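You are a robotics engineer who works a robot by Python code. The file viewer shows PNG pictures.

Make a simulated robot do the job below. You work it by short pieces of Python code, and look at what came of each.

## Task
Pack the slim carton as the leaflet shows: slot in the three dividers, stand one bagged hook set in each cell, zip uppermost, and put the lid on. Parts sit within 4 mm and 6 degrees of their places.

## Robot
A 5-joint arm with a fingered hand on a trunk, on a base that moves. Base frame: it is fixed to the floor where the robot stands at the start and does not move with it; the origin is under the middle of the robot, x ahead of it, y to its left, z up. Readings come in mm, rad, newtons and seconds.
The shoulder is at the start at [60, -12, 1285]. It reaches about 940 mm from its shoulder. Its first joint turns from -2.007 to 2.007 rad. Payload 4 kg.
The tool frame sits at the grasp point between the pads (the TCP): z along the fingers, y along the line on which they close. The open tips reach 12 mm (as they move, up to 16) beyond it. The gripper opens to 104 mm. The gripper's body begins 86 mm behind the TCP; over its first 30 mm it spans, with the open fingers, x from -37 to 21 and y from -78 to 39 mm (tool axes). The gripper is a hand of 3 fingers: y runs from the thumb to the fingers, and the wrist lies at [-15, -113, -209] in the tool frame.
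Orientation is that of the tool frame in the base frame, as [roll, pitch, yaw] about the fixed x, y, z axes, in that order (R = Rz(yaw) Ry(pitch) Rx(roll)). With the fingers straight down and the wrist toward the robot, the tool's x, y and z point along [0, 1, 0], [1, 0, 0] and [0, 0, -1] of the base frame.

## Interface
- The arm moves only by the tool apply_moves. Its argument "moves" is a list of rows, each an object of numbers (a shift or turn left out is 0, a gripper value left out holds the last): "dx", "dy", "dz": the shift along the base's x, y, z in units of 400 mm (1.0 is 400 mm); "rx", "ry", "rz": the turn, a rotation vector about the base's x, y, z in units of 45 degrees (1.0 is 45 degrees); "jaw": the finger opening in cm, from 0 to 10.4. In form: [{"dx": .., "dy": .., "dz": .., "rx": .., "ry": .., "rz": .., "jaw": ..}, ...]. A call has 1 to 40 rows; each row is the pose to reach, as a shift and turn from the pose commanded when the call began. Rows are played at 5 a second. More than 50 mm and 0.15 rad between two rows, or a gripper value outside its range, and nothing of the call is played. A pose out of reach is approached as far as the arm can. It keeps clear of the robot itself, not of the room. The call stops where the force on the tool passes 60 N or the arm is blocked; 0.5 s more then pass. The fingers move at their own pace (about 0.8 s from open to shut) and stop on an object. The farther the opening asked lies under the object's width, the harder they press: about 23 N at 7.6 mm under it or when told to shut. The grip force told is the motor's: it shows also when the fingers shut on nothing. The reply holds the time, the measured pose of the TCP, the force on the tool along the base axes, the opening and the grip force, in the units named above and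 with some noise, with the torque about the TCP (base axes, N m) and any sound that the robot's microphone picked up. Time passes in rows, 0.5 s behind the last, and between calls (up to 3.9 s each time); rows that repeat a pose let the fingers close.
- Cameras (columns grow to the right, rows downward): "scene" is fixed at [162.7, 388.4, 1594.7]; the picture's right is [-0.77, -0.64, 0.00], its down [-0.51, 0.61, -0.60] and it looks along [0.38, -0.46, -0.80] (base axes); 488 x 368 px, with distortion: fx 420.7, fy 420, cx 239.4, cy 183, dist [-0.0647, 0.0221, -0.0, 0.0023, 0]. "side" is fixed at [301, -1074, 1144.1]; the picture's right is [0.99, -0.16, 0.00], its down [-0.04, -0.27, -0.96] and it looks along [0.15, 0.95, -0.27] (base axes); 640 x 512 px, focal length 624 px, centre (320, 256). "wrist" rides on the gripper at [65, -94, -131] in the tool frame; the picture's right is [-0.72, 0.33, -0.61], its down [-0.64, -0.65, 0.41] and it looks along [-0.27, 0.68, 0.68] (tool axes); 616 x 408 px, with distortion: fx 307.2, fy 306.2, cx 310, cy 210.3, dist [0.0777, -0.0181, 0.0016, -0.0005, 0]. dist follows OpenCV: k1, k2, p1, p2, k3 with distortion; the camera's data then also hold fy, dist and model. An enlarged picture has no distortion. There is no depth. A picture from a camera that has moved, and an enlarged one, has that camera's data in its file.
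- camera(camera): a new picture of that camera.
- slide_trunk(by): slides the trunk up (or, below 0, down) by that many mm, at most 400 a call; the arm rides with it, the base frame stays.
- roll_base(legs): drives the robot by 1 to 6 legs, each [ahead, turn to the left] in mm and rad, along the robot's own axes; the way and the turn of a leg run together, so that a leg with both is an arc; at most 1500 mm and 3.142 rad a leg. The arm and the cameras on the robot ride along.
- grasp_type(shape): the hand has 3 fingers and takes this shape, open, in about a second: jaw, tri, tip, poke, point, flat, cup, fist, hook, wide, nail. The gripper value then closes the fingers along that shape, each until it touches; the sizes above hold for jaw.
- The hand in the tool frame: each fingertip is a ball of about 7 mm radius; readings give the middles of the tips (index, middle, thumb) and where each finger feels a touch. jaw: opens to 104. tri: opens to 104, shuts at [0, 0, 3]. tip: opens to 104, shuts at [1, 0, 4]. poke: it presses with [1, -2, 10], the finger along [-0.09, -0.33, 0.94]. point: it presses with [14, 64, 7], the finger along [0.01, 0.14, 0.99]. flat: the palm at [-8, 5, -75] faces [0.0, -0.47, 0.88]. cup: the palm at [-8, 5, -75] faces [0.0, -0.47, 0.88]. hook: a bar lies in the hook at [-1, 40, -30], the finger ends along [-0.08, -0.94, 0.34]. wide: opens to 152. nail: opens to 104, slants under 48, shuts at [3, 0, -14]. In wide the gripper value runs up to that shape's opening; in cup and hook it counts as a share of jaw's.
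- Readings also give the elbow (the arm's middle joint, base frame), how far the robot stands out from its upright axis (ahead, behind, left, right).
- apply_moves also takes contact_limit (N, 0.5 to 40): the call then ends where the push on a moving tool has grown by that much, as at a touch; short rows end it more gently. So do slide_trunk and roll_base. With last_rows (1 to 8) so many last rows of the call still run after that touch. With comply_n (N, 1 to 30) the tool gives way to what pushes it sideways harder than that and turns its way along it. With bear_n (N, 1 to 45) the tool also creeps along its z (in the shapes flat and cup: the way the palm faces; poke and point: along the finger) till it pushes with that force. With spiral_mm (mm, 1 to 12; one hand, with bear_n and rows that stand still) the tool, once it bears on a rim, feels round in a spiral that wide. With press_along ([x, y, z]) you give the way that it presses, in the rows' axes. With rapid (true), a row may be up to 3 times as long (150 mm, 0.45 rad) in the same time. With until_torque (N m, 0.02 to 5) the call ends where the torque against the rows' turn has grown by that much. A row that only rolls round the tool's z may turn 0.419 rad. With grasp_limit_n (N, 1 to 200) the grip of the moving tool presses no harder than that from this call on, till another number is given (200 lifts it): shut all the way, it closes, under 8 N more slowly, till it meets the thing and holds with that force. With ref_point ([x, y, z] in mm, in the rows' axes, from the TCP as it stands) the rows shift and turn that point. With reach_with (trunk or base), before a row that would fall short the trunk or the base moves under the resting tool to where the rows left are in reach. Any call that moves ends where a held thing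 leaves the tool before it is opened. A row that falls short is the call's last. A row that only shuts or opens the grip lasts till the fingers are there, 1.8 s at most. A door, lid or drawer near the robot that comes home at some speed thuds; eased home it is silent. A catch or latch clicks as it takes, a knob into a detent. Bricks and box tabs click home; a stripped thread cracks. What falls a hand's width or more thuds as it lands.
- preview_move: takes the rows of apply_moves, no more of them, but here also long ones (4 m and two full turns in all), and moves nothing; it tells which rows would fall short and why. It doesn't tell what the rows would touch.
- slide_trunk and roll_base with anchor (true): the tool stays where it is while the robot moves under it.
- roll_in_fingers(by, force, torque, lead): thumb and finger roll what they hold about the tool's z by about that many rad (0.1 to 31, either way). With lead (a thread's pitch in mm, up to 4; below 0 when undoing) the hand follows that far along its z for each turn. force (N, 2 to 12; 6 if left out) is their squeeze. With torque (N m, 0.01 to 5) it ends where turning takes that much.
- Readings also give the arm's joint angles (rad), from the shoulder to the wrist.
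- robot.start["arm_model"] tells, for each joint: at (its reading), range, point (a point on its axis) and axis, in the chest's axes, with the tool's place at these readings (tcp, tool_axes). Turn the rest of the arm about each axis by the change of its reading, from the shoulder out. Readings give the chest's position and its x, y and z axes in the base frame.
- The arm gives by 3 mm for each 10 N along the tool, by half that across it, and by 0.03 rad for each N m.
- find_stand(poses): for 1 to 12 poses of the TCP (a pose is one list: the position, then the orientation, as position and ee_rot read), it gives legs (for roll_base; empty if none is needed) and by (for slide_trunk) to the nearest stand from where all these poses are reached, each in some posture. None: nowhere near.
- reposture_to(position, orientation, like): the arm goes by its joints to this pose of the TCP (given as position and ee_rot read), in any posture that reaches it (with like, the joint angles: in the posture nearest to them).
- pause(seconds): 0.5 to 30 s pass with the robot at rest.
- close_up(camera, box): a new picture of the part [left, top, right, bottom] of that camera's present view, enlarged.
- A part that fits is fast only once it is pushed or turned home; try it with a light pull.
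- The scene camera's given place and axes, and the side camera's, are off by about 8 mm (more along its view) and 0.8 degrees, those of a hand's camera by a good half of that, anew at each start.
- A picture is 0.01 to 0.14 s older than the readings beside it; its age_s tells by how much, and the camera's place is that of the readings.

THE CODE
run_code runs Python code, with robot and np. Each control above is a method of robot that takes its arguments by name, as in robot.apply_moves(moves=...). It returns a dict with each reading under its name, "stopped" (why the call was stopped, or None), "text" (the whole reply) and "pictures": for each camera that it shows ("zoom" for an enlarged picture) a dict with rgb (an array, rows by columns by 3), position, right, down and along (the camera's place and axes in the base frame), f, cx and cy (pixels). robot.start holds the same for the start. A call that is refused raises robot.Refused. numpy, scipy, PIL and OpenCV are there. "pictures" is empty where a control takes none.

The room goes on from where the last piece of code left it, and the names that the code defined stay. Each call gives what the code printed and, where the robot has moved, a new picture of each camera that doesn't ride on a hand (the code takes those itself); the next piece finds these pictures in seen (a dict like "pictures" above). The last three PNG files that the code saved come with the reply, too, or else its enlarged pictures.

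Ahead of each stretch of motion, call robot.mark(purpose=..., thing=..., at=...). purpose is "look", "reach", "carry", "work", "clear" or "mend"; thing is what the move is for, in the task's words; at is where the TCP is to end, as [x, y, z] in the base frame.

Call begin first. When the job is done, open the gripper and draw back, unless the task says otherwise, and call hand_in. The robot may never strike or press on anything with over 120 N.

Request:
begin()

```text
The code runs in /workdir/runs/start0.
time: 0.0
position: [349.6, 26.6, 614.6]
ee_rot: [2.144, -0.096, 1.644]
force: [1.1, -0.5, -0.4]
wrist_torque: [0.0, -0.03, 0.0]
opening: 103.5
finger_force: 0.1
shape: jaw
fingertips: [[6.0, 58.0, 2.6], [-11.3, 58.8, 4.1], [-0.4, -58.6, 1.8]]
joint angles: [-0.068, 2.59, 0.0, 0.918, 0.0, -2.009, 0.098]
elbow: [207.4, -1.4, 978.0]
trunk travel left (down, up): [-798.0, 192.0]
robot x, y, heading: [-0.2, -14.7, -0.002]
stands out: [396.0, 286.0, 326.0, 326.0]
chest position: [0.5, -12.4, 1286.3]
chest axes: [[1.0, 0.0002, 0.0], [-0.0002, 1.0, -0.0001], [0.0, 0.0001, 1.0]]
at 0 s; pictures: scene, side
```

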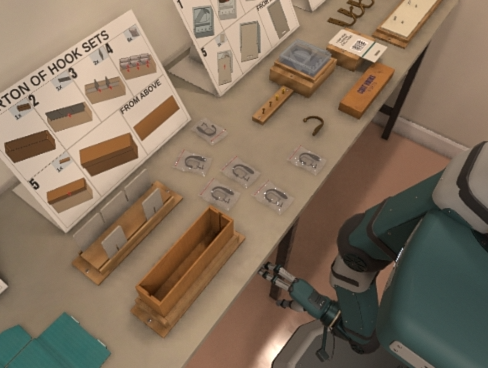

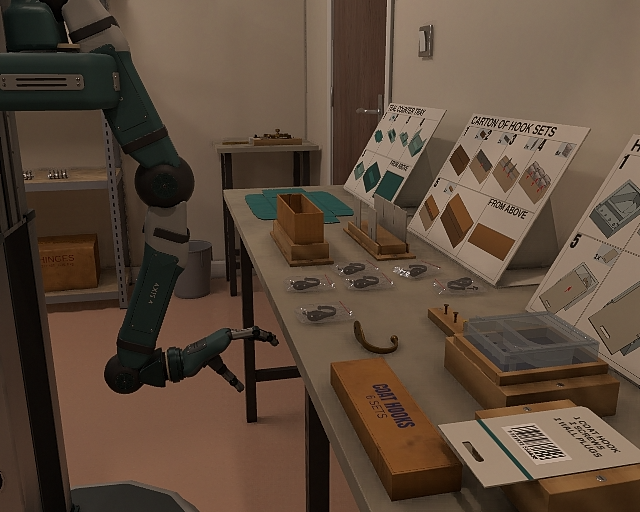

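```python
import json
from PIL import Image
def show(d,ind=0):
    for k,v in d.items():
        if k=='pictures': 
            for c,p in v.items(): print(c,{a:(b if a!='rgb' else b.shape) for a,b in p.items()})
        else: print(k,':',v)
show(robot.start)
def cu(cam,box,name):
    r=robot.close_up(camera=cam,box=box)
    p=r['pictures']['zoom']
    Image.fromarray(p['rgb']).save(name+'.png')
    return p
p=cu('scene',[0,10,200,230],'a');print({a:(b if a!='rgb' else b.shape) for a,b in p.items()})
p=cu('side',[405,105,595,290],'b')
p=cu('scene',[60,160,260,350],'c')
```

```text
stopped : None
text : time: 0.0
position: [349.6, 26.6, 614.6]
ee_rot: [2.144, -0.096, 1.644]
force: [1.1, -0.5, -0.4]
wrist_torque: [0.0, -0.03, 0.0]
opening: 103.5
finger_force: 0.1
shape: jaw
fingertips: [[6.0, 58.0, 2.6], [-11.3, 58.8, 4.1], [-0.4, -58.6, 1.8]]
joint angles: [-0.068, 2.59, 0.0, 0.918, 0.0, -2.009, 0.098]
elbow: [207.4, -1.4, 978.0]
trunk travel left (down, up): [-798.0, 192.0]
robot x, y, heading: [-0.2, -14.7, -0.002]
stands out: [396.0, 286.0, 326.0, 326.0]
chest position: [0.5, -12.4, 1286.3]
chest axes: [[1.0, 0.0002, 0.0], [-0.0002, 1.0, -0.0001], [0.0, 0.0001, 1.0]]
time : 0.0
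position : [349.6, 26.6, 614.6]
ee_rot : [2.144, -0.096, 1.644]
force : [1.1, -0.5, -0.4]
wrist_torque : [0.0, -0.03, 0.0]
opening : 103.5
finger_force : 0.1
shape : jaw
fingertips : [[6.0, 58.0, 2.6], [-11.3, 58.8, 4.1], [-0.4, -58.6, 1.8]]
joint angles : [-0.068, 2.59, 0.0, 0.918, 0.0, -2.009, 0.098]
elbow : [207.4, -1.4, 978.0]
trunk travel left (down, up) : [-798.0, 192.0]
robot x, y, heading : [-0.2, -14.7, -0.002]
stands out : [396.0, 286.0, 326.0, 326.0]
chest position : [0.5, -12.4, 1286.3]
chest axes : [[1.0, 0.0002, 0.0], [-0.0002, 1.0, -0.0001], [0.0, 0.0001, 1.0]]
scene {'position': array([ 162.7,  388.4, 1594.7]), 'right': array([-0.7682, -0.6402,  0.    ]), 'down': array([-0.5125,  0.6149, -0.5994]), 'along': array([ 0.3837, -0.4605, -0.8005]), 'f': 420.7, 'cx': 239.4, 'cy': 183.0, 'fy': 420.0, 'dist': array([-0.0647,  0.0221, -0.    ,  0.0023,  0.    ]), 'model': 'radial', 'age_s': 0.029, 'rgb': (368, 488, 3)}
wrist {'position': array([185. ,  78.9, 612.7]), 'right': array([-0.2794, -0.7975,  0.5348]), 'down': array([ 0.0266, -0.5632, -0.8259]), 'along': array([ 0.9598, -0.2166,  0.1786]), 'f': 307.2, 'cx': 310.0, 'cy': 210.3, 'fy': 306.2, 'dist': array([ 0.0777, -0.0181,  0.0016, -0.0005,  0.    ]), 'model': 'radial', 'age_s': 0.046, 'rgb': (408, 616, 3)}
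side {'position': array([  301. , -1074. ,  1144.1]), 'right': array([ 0.9879, -0.1554,  0.    ]), 'down': array([-0.0427, -0.2713, -0.9615]), 'along': array([ 0.1494,  0.9499, -0.2747]), 'f': 624.4, 'cx': 320.0, 'cy': 256.0, 'age_s': 0.024, 'rgb': (512, 640, 3)}
arm_model : {'at': [-0.06807, 2.58937, 0.0, 0.91787, 0.0, -2.008, 0.09809], 'range': [[-1.95477, 1.95477], [-0.31416, 2.70526], [0.0, 0.0], [0.03491, 2.56563], [0.0, 0.0], [-2.00713, 2.00713], [-3.00197, 3.00197]], 'point': [[60.0, -0.1, -99.9], [60.0, -0.1, 0.1], [113.3, 3.5, -86.6], [205.9, 9.9, -308.5], [200.2, 9.5, -427.8], [114.2, 3.6, -653.0], [183.9, 8.4, -648.0]], 'axis': [[0.0, 0.0001, -1.0], [-0.0681, 0.9977, 0.0001], [0.0, 0.0, 0.0], [-0.0681, 0.9977, 0.0001], [0.0, 0.0, 0.0], [-0.0681, 0.9977, 0.0001], [0.9951, 0.0679, 0.0716]], 'slides': [False, False, False, False, False, False, False], 'tcp': [349.6, 38.2, -669.7], 'tool_axes': [[-0.0748, 0.9924, 0.0978], [0.5475, -0.0411, 0.8358], [0.8335, 0.116, -0.5402]]}
{'position': array([ 162.7,  388.4, 1594.7]), 'right': array([-0.7682, -0.6402,  0.    ]), 'down': array([-0.5125,  0.6149, -0.5994]), 'along': array([ 0.3837, -0.4605, -0.8005]), 'f': 690.5, 'cx': 421.4, 'cy': 293.3, 'age_s': 0.029, 'rgb': (372, 488, 3)}
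at 0 s; pictures: a.png, b.png, c.png
```

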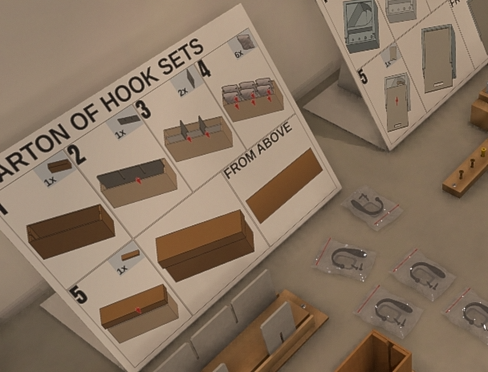

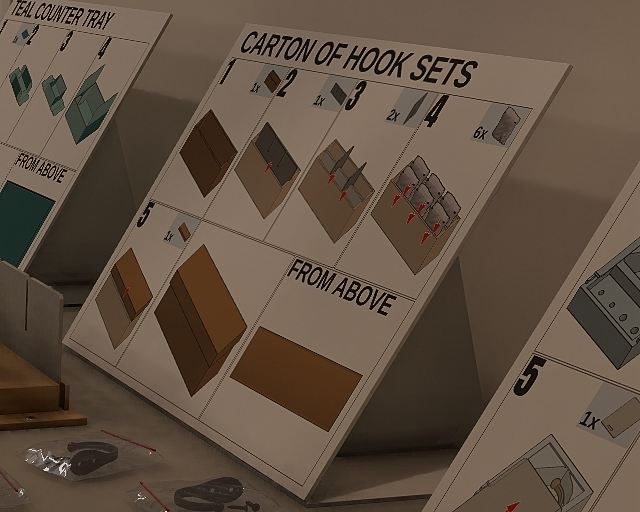

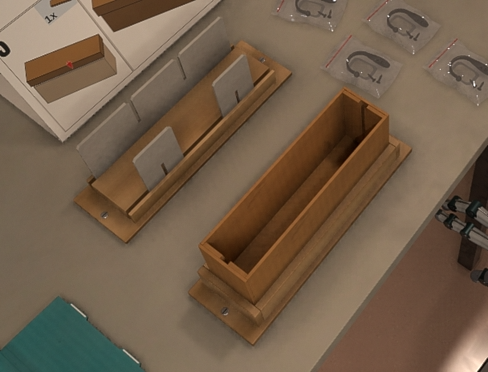

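```python
p=cu('scene',[35,70,115,150],'a')
p=cu('scene',[75,25,165,115],'b')
p=cu('side',[475,125,570,220],'c')
```

```text
at 0 s; pictures: a.png, b.png, c.png
```

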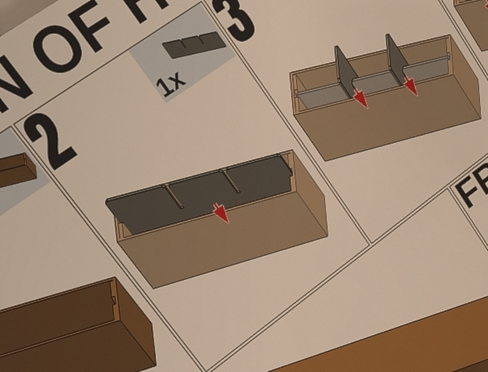

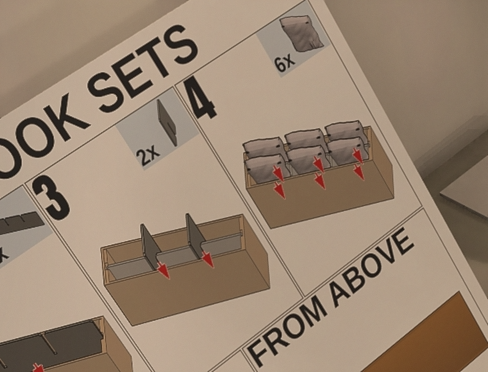

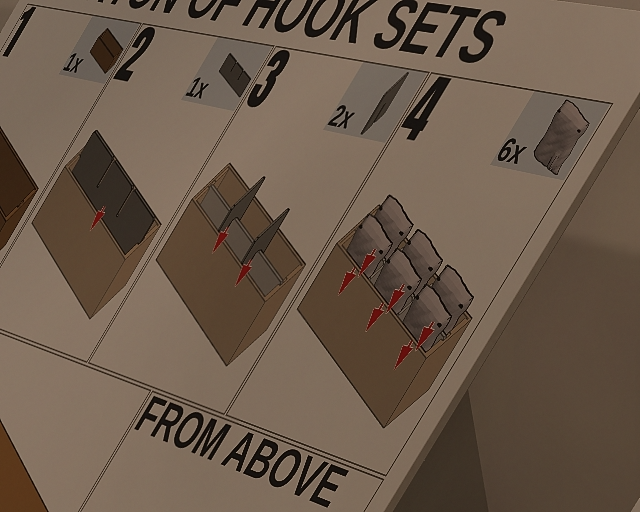

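```python
p=cu('side',[255,180,345,270],'a')
p=cu('side',[335,180,425,270],'b')
p=cu('side',[280,245,490,345],'c')
```

```text
at 0 s; pictures: a.png, b.png, c.png
```

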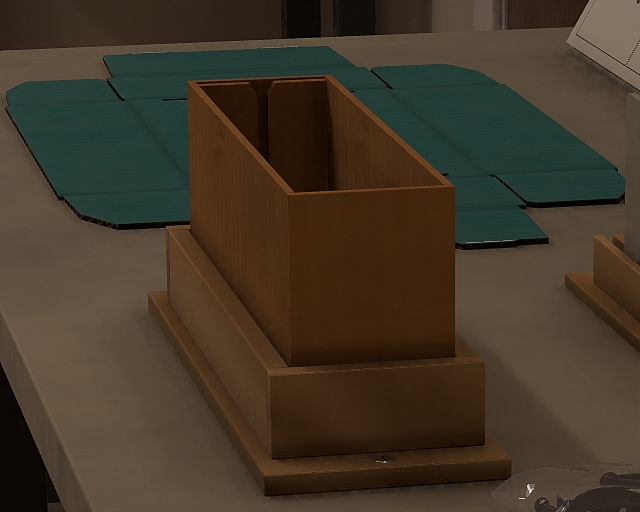

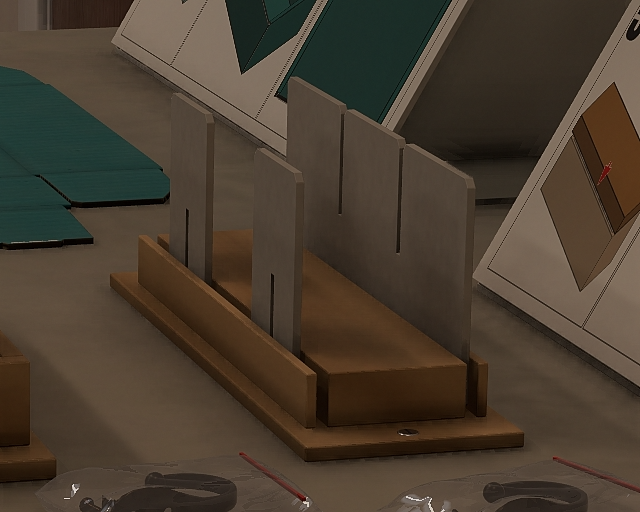

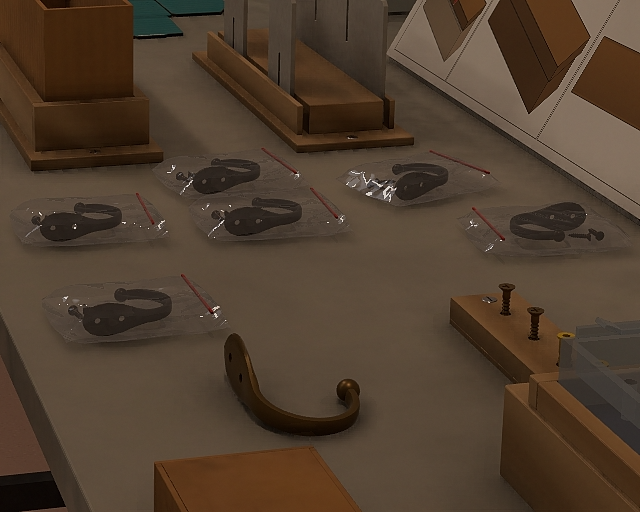

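```python
p=cu('scene',[165,105,335,225],'a')
p=cu('scene',[310,40,420,130],'b')
p=cu('side',[315,340,475,510],'c')
```

```text
at 0 s; pictures: a.png, b.png, c.png
```

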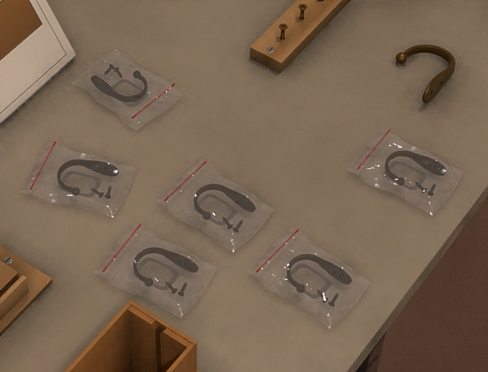

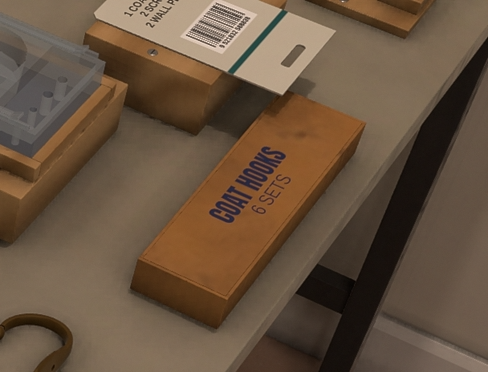

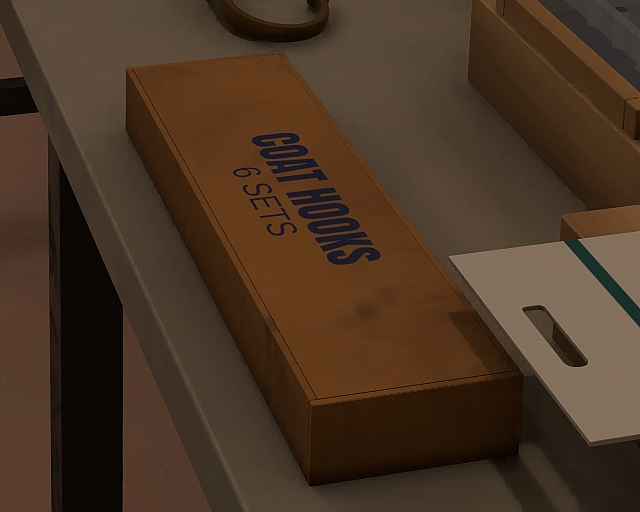

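```python
import cv2
from scipy.spatial.transform import Rotation as Rot
from scipy.optimize import least_squares
np.set_printoptions(precision=3,suppress=True,linewidth=160)
def camR(p): return np.array([p['right'],p['down'],p['along']],float)
def K(p): return np.array([[p['f'],0,p['cx']],[0,p.get('fy',p['f']),p['cy']],[0,0,1.]])
def proj(p,X):
    X=np.atleast_2d(np.array(X,float)); c=(X-p['position'])@camR(p).T
    d=np.array(p.get('dist',np.zeros(5)),float)
    uv,_=cv2.projectPoints(c.reshape(-1,1,3),np.zeros(3),np.zeros(3),K(p),d)
    return uv.reshape(-1,2)
def ray(p,uv):
    d=np.array(p.get('dist',np.zeros(5)),float)
    n=cv2.undistortPoints(np.array(uv,float).reshape(1,1,2),K(p),d).ravel()
    v=camR(p).T@np.array([n[0],n[1],1.]); return np.array(p['position'],float),v/np.linalg.norm(v)
def onz(p,uv,z):
    o,v=ray(p,uv); return o+v*(z-o[2])/v[2]
def tri(*obs):
    A=np.zeros((3,3));b=np.zeros(3);rs=[ray(p,uv) for p,uv in obs]
    for o,v in rs:
        M=np.eye(3)-np.outer(v,v);A+=M;b+=M@o
    X=np.linalg.solve(A,b)
    return X,np.array([np.linalg.norm(np.cross(X-o,v)) for o,v in rs])
Z={}
def zoom(cam,box,key,scale=2,gain=1.0,save=True):
    p=robot.close_up(camera=cam,box=box)['pictures']['zoom'];Z[key]=p
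    if save: view(p,key,scale,gain)
    return p
def view(p,name,scale=2,gain=1.0,pts=None,lines=None):
    im=np.clip(p['rgb'].astype(float)*gain,0,255).astype(np.uint8)
    im=cv2.resize(im,None,fx=scale,fy=scale,interpolation=cv2.INTER_CUBIC)
    if pts is not None:
        for uv in proj(p,pts):
            if np.all(np.abs(uv)<1e4): cv2.circle(im,tuple(int(round((a+.5)*scale-.5)) for a in uv),3,(0,255,0),1)
    if lines is not None:
        for L in lines:
            L=np.array(L,float)
            P=np.concatenate([np.linspace(L[i],L[i+1],8) for i in range(len(L)-1)])
            uv=(proj(p,P)+.5)*scale-.5
            if np.all(np.abs(uv)<1e4): cv2.polylines(im,[np.round(uv*8).astype(np.int32)],False,(0,255,255),1,cv2.LINE_AA,3)
    Image.fromarray(im).save(name+'.png')
zoom('scene',[125,255,206,340],'s1',2,1.3)
zoom('scene',[175,195,256,256],'s2',2,1.3)
zoom('side',[262,183,342,270],'d1',2,1.8)
for k in Z: print(k,{a:(b if a!='rgb' else b.shape) for a,b in Z[k].items()})
```

```text
s1 {'position': array([ 162.7,  388.4, 1594.7]), 'right': array([-0.768, -0.64 ,  0.   ]), 'down': array([-0.512,  0.615, -0.599]), 'along': array([ 0.384, -0.461, -0.8  ]), 'f': 1795.6, 'cx': 563.7, 'cy': -308.7, 'age_s': 0.029, 'rgb': (372, 488, 3)}
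s2 {'position': array([ 162.7,  388.4, 1594.7]), 'right': array([-0.768, -0.64 ,  0.   ]), 'down': array([-0.512,  0.615, -0.599]), 'along': array([ 0.384, -0.461, -0.8  ]), 'f': 2523.8, 'cx': 388.1, 'cy': -70.1, 'age_s': 0.029, 'rgb': (372, 488, 3)}
d1 {'position': array([  301. , -1074. ,  1144.1]), 'right': array([ 0.988, -0.155,  0.   ]), 'down': array([-0.043, -0.271, -0.962]), 'along': array([ 0.149,  0.95 , -0.275]), 'f': 3674.4, 'cx': 425.9, 'cy': 429.6, 'age_s': 0.024, 'rgb': (512, 640, 3)}
at 0 s; pictures: s1.png, s2.png, d1.png
```

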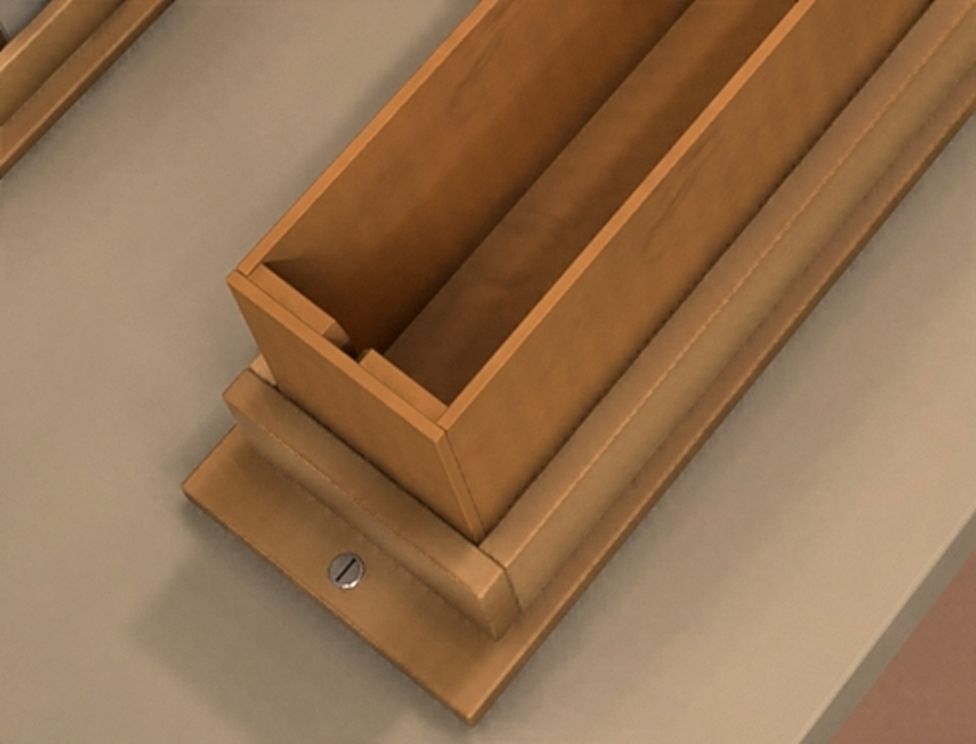

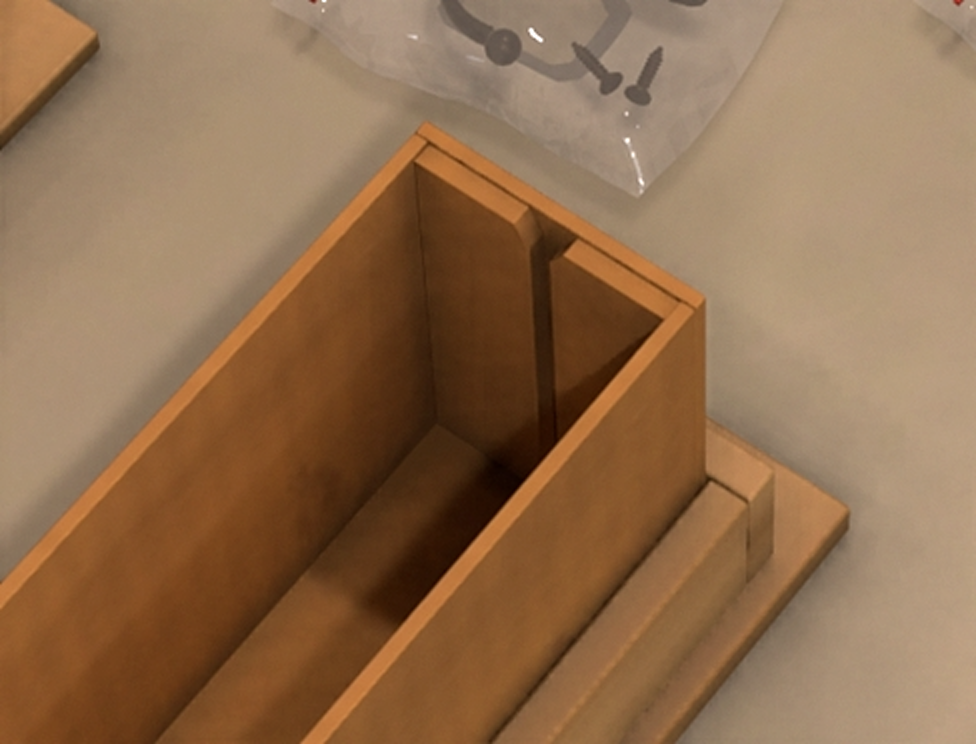

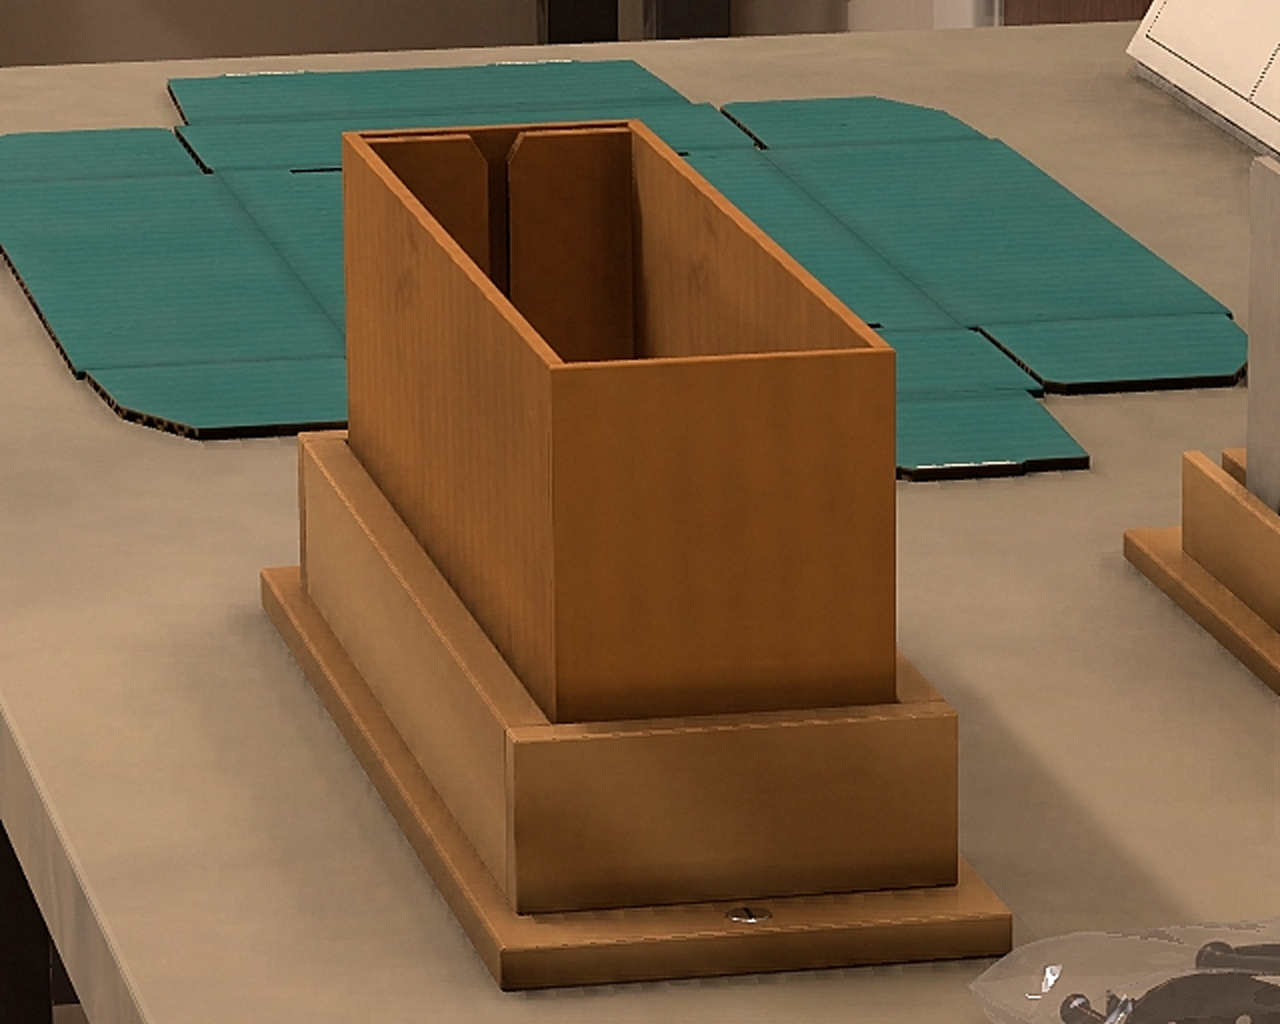

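```python
zoom('scene',[65,208,146,290],'s3',2,1.3)
zoom('scene',[110,162,191,235],'s4',2,1.3)
zoom('side',[340,185,420,265],'d2',2,1.8)
```

```text
at 0 s; pictures: s3.png, s4.png, d2.png
```

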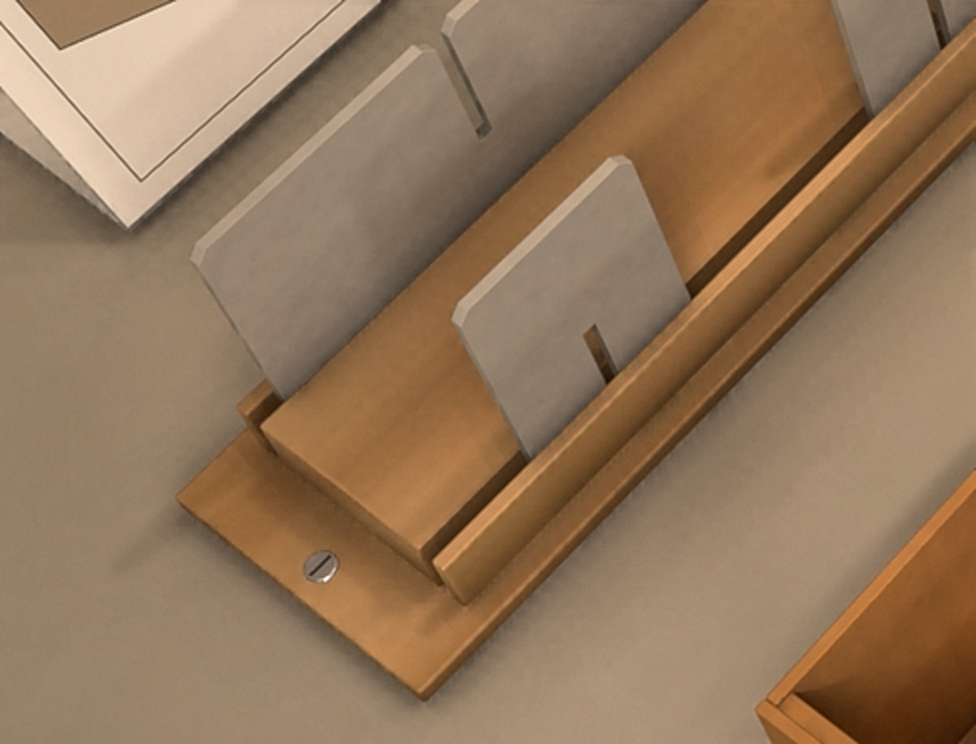

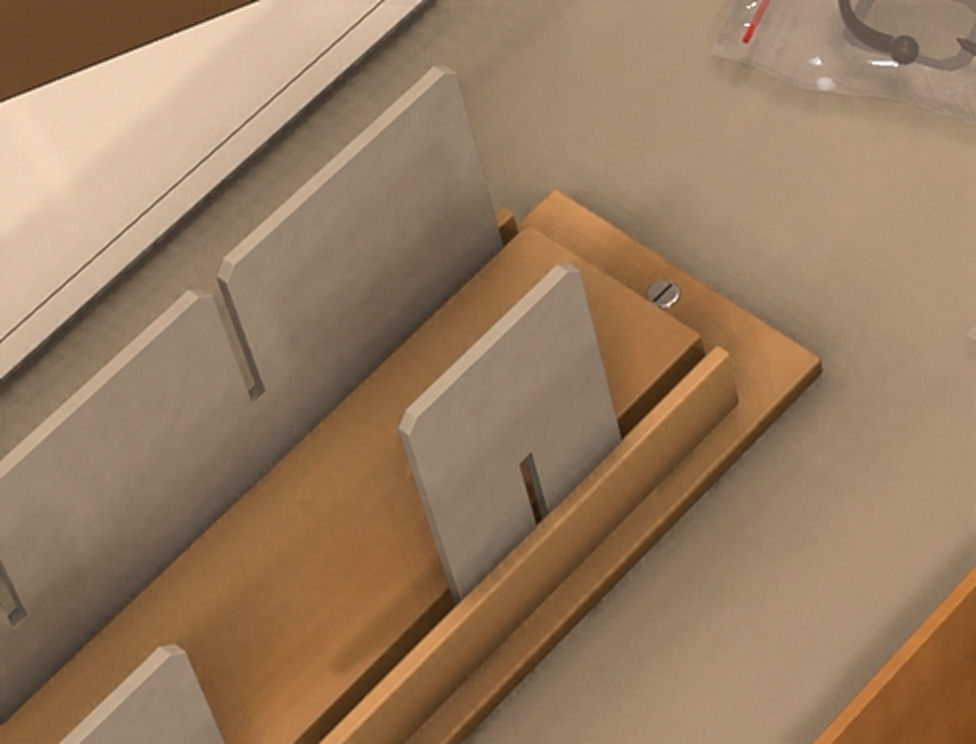

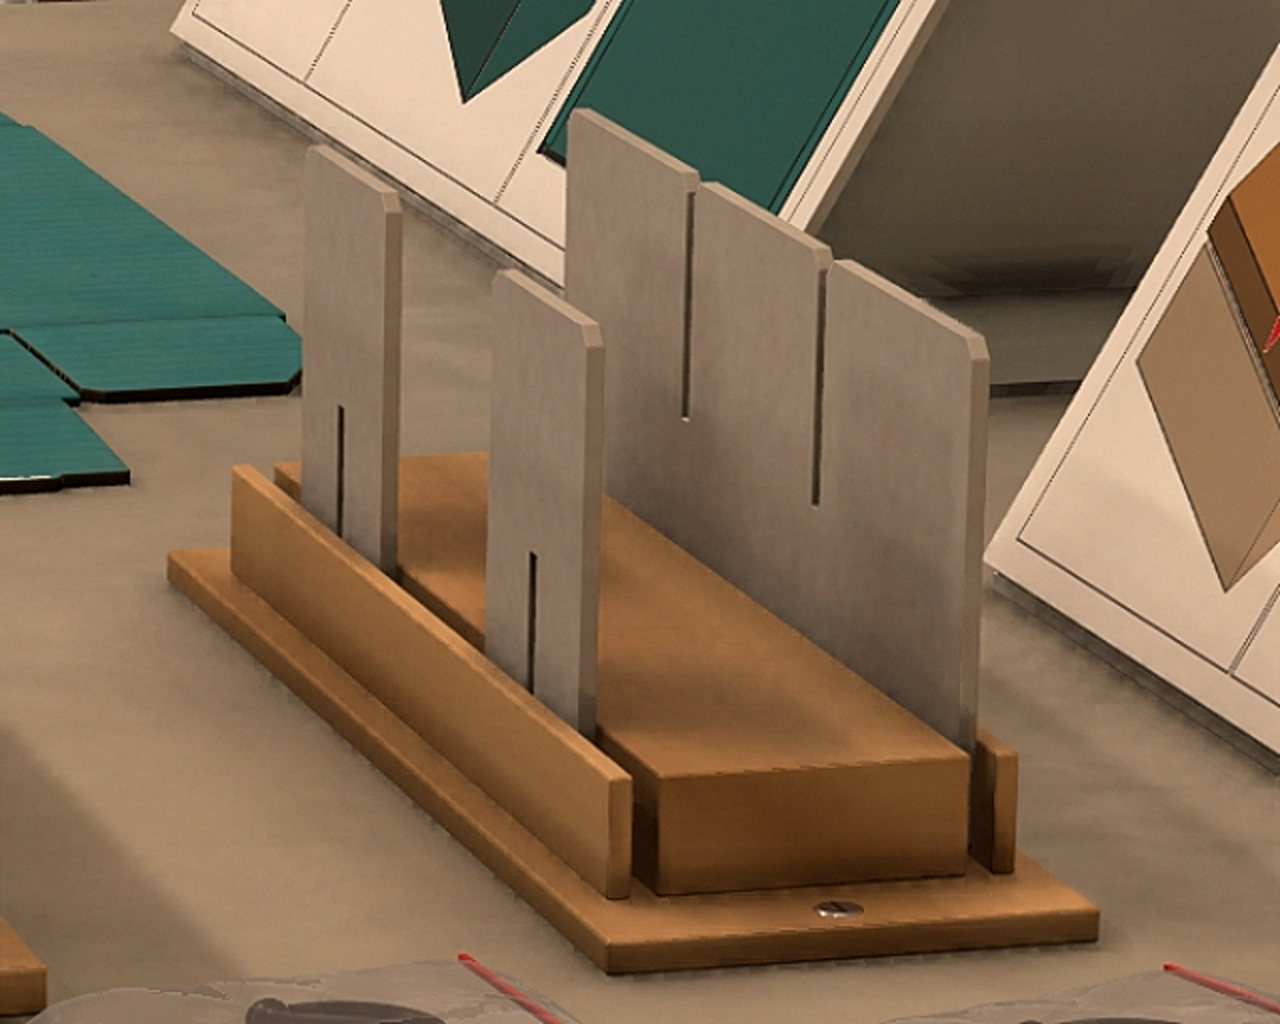

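```python
zoom('scene',[170,110,251,182],'s5',2,1.3)
zoom('scene',[195,152,300,218],'s6',2,1.3)
zoom('scene',[270,105,351,180],'s7',2,1.3)
```

```text
at 0 s; pictures: s5.png, s6.png, s7.png
```

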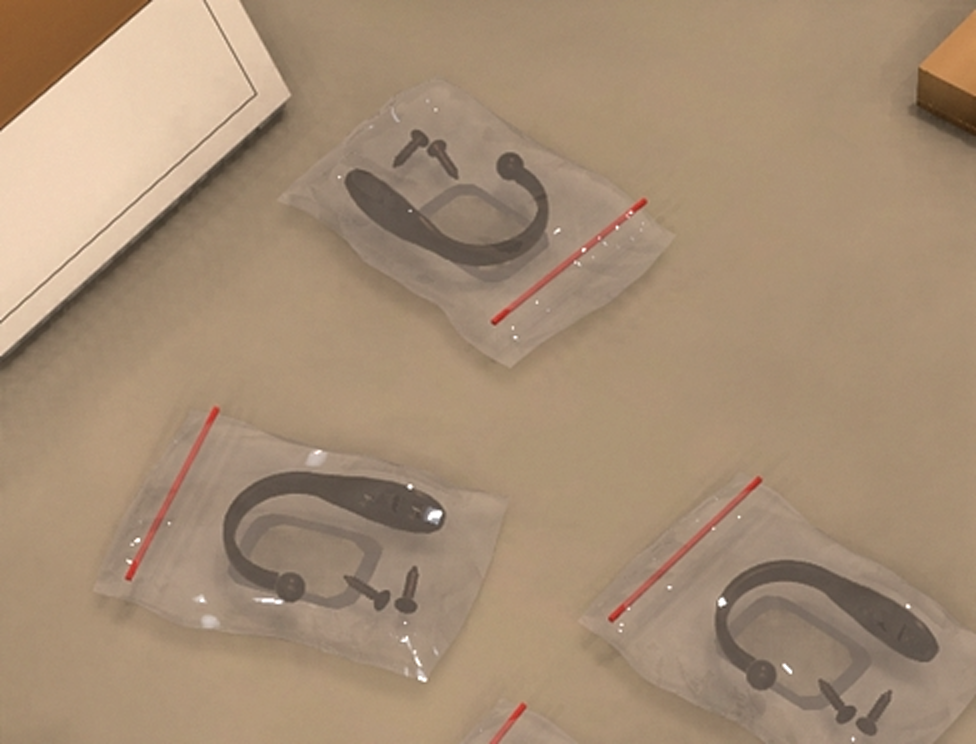

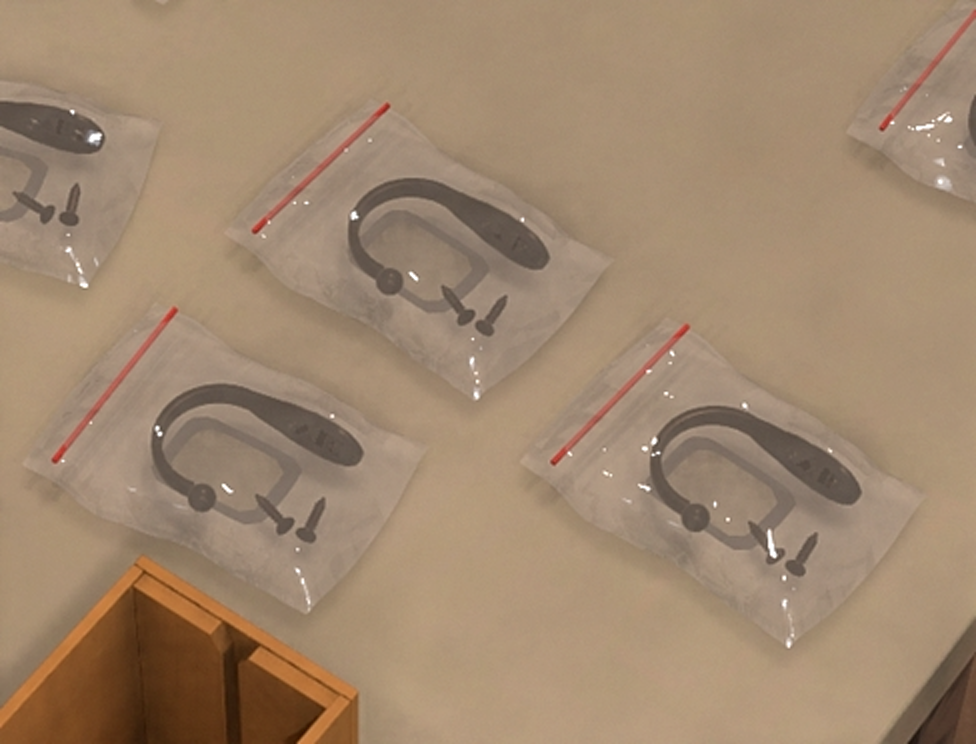

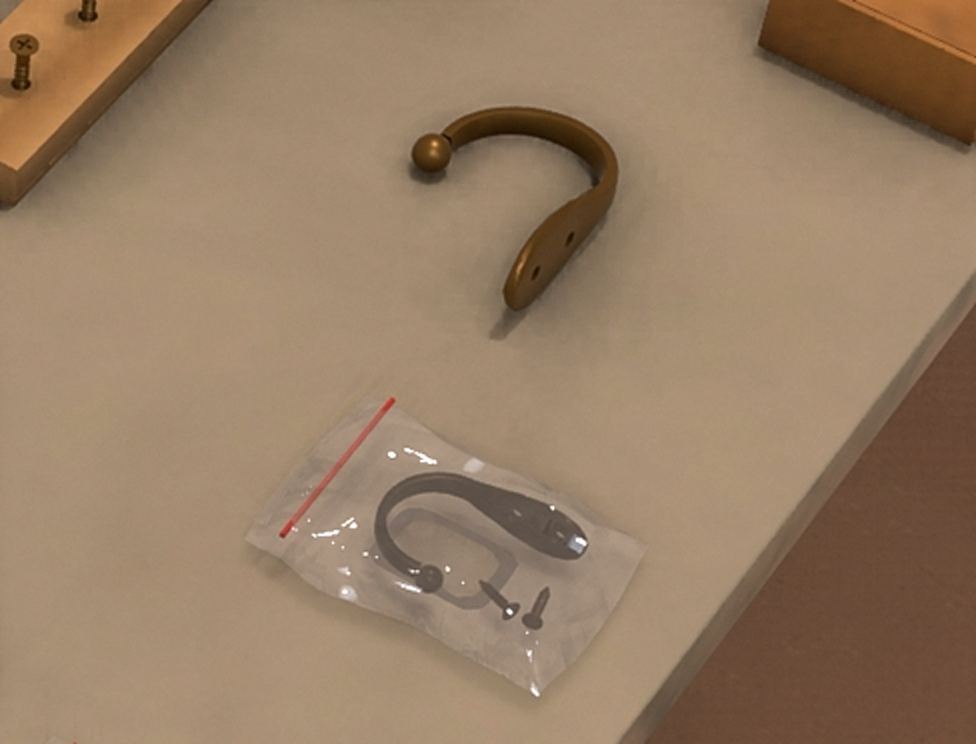

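```python
zoom('side',[280,252,400,330],'d3',2,1.8)
zoom('side',[382,245,490,315],'d4',2,1.8)
zoom('scene',[330,50,411,125],'s8',2,1.3)
```

```text
at 0 s; pictures: d3.png, d4.png, s8.png
```

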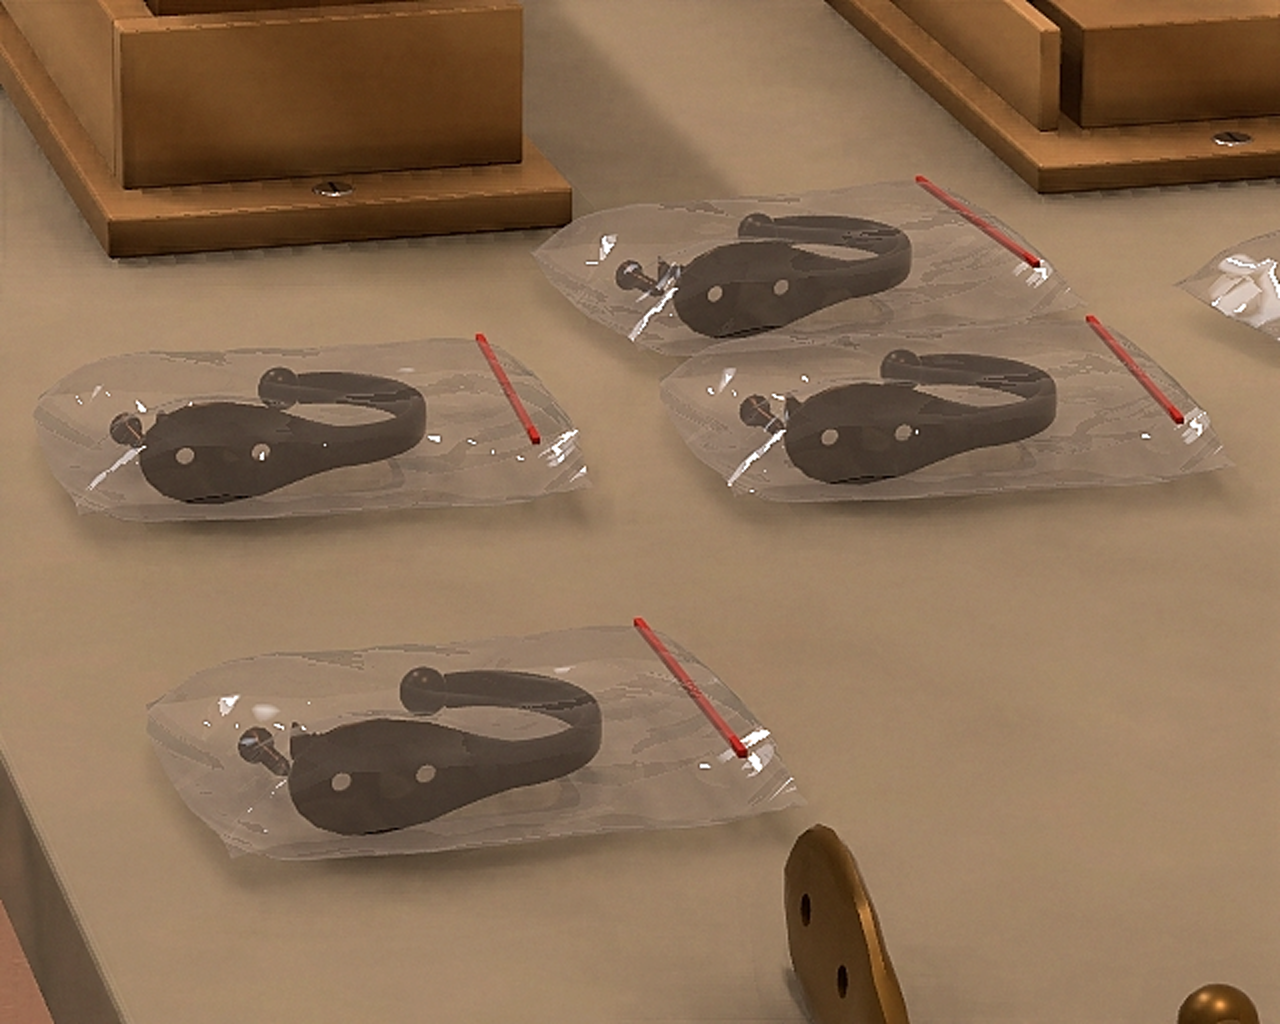

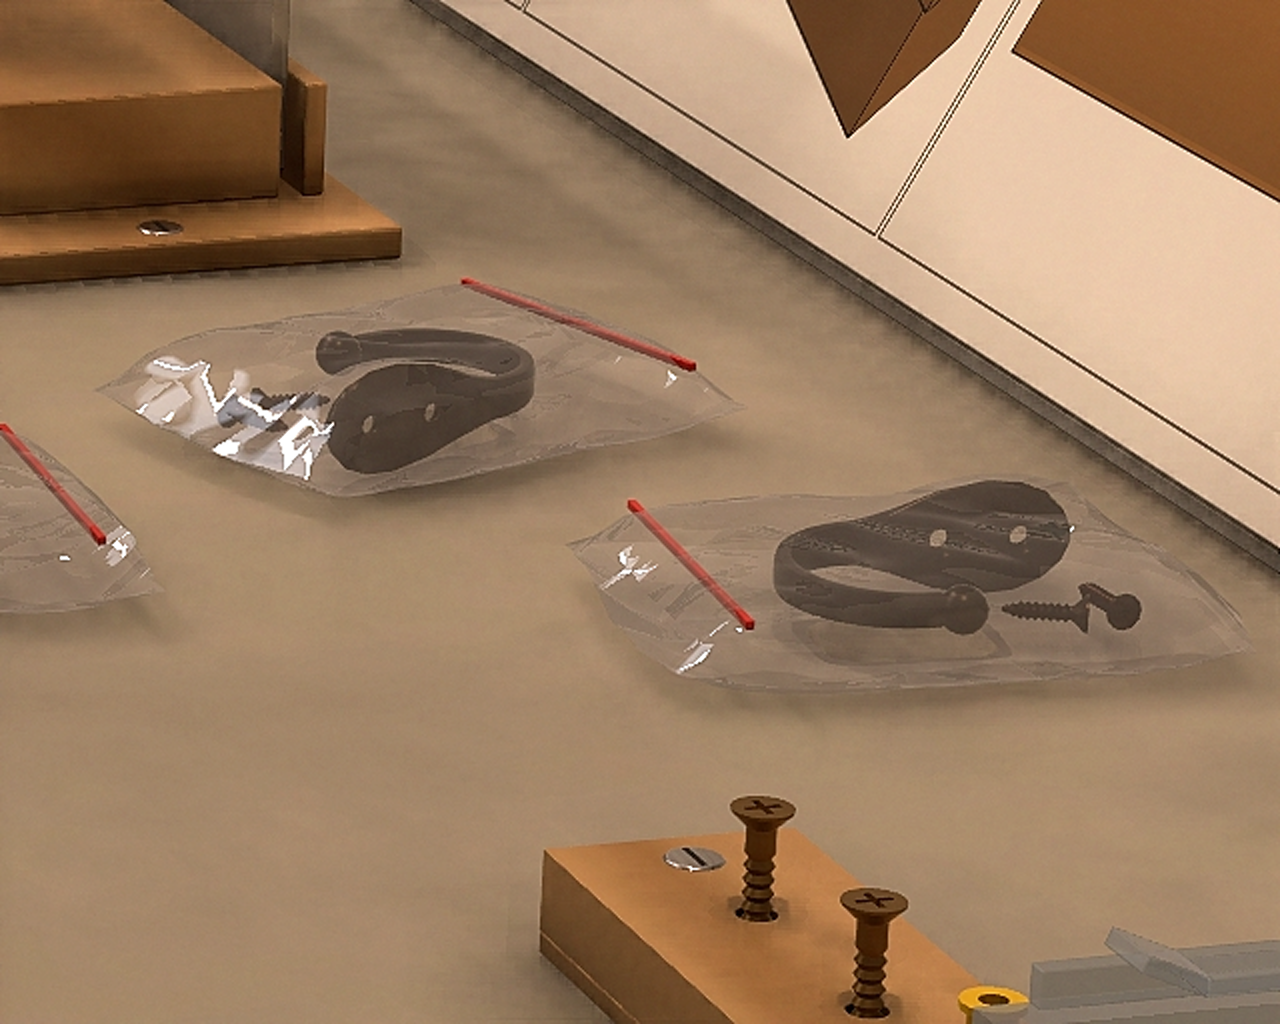

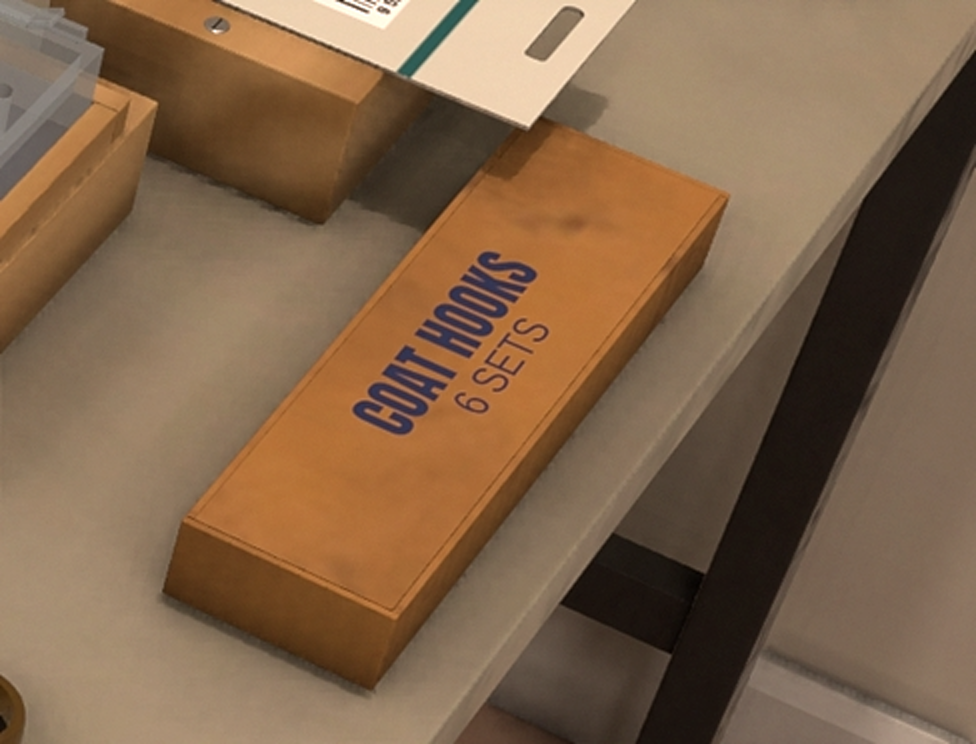

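```python
zoom('side',[325,345,432,420],'d5',2,1.8)
zoom('side',[370,425,477,510],'d6',2,1.8)
def px(u,v,s=2): return ((u+.5)/s-.5,(v+.5)/s-.5)
OBS={ # name: list of (pic,u,v) in 2x view coordinates
'c_top_pp':[('s1',228,278),('d1',636,119)],
'c_top_mp':[('s1',438,443),('d1',342,132)],
'c_top_pm':[('s2',425,122),('d1',895,350)],
'c_top_mm':[('s2',705,299),('d1',552,368)],
'c_base_mp':[('s1',472,716),('d1',261,570)],
'c_base_mm':[('s2',849,510),('d1',501,950)],
'r_base_mp':[('s3',424,693),('d2',167,552)],
'r_base_mm':[('s4',822,360),('d2',607,944)],
'r_base_pm':[('s4',556,190),('d2',1098,909)],
'r_screw_m':[('s4',664,293),('d2',839,908)],
'L_top_p':[('s3',200,243),('d2',582,109)],
'L_top_m':[('s4',438,67),('d2',973,335)],
'L_slot_p':[('s3',484,135),('d2',686,419)],
'L_slot_m':[('s4',256,396),('d2',816,505)],
'A_top_p':[('s3',463,301),('d2',318,145)],
'A_top_m':[('s3',615,156),('d2',391,192)],
'B_top_p':[('s4',411,408),('d2',506,269)],
'B_top_m':[('s4',564,265),('d2',592,324)],
'A_slot':[('s3',589,329),('d2',341,406)],
'B_slot':[('s4',525,457),('d2',533,552)],
'b1_zp':[('s6',55,461),('d3',919,179)],
'b1_zm':[('s6',175,310),('d3',1037,264)],
'b1_ball':[('s6',201,497),('d3',756,230)],
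'b2_zp':[('s6',555,463),('d3',480,337)],
'b2_zm':[('s6',687,327),('d3',536,440)],
'b2_ball':[('s6',695,517),('d3',277,386)],
'b3_zp':[('s6',256,232),('d3',1090,319)],
'b3_zm':[('s6',387,105),('d3',1179,420)],
'b3_ball':[('s6',389,280),('d3',899,367)],
'b4_zp':[('s7',283,535),('d3',638,622)],
'b4_zm':[('s7',392,400),('d3',742,753)],
'b4_ball':[('s7',428,578),('d3',423,690)],
'b5_zp':[('s5',129,578),('d4',465,282)],
'b5_zm':[('s5',216,409),('d4',692,366)],
'b5_ball':[('s5',290,586),('d4',338,353)],
'b6_zp':[('s5',494,322),('d4',633,505)],
'b6_zm':[('s5',644,202),('d4',750,625)],
'b6_ball':[('s5',510,166),('d4',964,609)],
'b5_c1':[('s5',424,683),('d4',97,389)],
'b5_c3':[('s5',95,591)],
'b6_c1':[('s5',511,367),('d4',566,544)],
'b6_c2':[('s5',674,235),('d4',680,674)],
'b6_c3':[('s5',437,78),('d4',1252,649)],
'b4_c1':[('s7',537,696),('d3',147,708)],
'b4_c2':[('s7',648,543),('d3',231,857)],
}
for k,o in OBS.items():
    if len(o)>1:
        X,e=tri(*[(Z[a],px(u,v)) for a,u,v in o]); print(k,X.round(1),e.round(1))
```

```text
c_top_pp [480.6 282.2 902. ] [8.3 8.3]
c_top_mp [424.4 278.2 901. ] [7.5 7.5]
c_top_pm [495.5  70.6 901.9] [8.4 8.4]
c_top_mm [439.1  66.2 900.9] [7.8 7.8]
c_base_mp [409.7 300.4 812.1] [8. 8.]
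c_base_mm [427.6  41.3 811.9] [8.2 8.2]
r_base_mp [581.2 313.1 812.2] [9. 9.]
r_base_mm [599.1  54.2 812.1] [9.5 9.5]
r_base_pm [678.   60.4 813.2] [10.1 10.1]
r_screw_m [638.2  64.8 813.5] [9.8 9.8]
L_top_p [650.3 288.2 897.3] [9.6 9.6]
L_top_m [663.4  90.  897.7] [10.1 10.1]
L_slot_p [653.7 223.  855.2] [9.7 9.7]
L_slot_m [658.2 155.9 855.6] [10. 10.]
A_top_p [597.  261.2 896.9] [9.5 9.5]
A_top_m [600.1 217.6 896.8] [9.4 9.4]
B_top_p [604.4 151.2 897. ] [9.8 9.8]
B_top_m [607.4 107.6 896.7] [9.4 9.4]
A_slot [597.1 240.  855.1] [9.3 9.3]
B_slot [604.6 129.8 855.2] [9.5 9.5]
b1_zp [570.   25.8 819.3] [9.3 9.3]
b1_zm [578.3 -26.9 819.3] [9.4 9.4]
b1_ball [537.4   9.3 816. ] [9.3 9.3]
b2_zp [478.1 -52.8 818.1] [8.4 8.4]
b2_zm [ 478.4 -106.   818.2] [8.7 8.7]
b2_ball [443.5 -64.1 814.9] [8.6 8.6]
b3_zp [579.3 -58.4 819.3] [9.3 9.3]
b3_zm [ 580.4 -111.5  819.4] [9.8 9.8]
b3_ball [544.8 -70.2 816.3] [9.5 9.5]
b4_zp [ 478.8 -189.6  818.3] [8.7 8.7]
b4_zm [ 483.3 -242.6  818.4] [8.9 8.9]
b4_ball [ 445.3 -204.   814.9] [8.6 8.6]
b5_zp [671.    4.8 820.4] [10.2 10.2]
b5_zm [691.2 -44.3 820.8] [10.4 10.4]
b5_ball [643.2 -19.1 817. ] [10.2 10.2]
b6_zp [ 660.1 -107.4  820.2] [10.2 10.2]
b6_zm [ 658.5 -160.4  820.2] [10.3 10.3]
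b6_ball [ 693.5 -150.   817.5] [10.6 10.6]
b5_c1 [603.9 -20.9 812.8] [9.3 9.3]
b6_c1 [ 651.6 -103.8  813.4] [10.2 10.2]
b6_c2 [ 649.  -161.1  814. ] [10.7 10.7]
b6_c3 [ 730.3 -162.9  814.4] [10.8 10.8]
b4_c1 [ 406.9 -194.6  810.3] [8.1 8.1]
b4_c2 [ 411.9 -251.7  810.5] [8.5 8.5]
at 0 s; pictures: d5.png, d6.png
```

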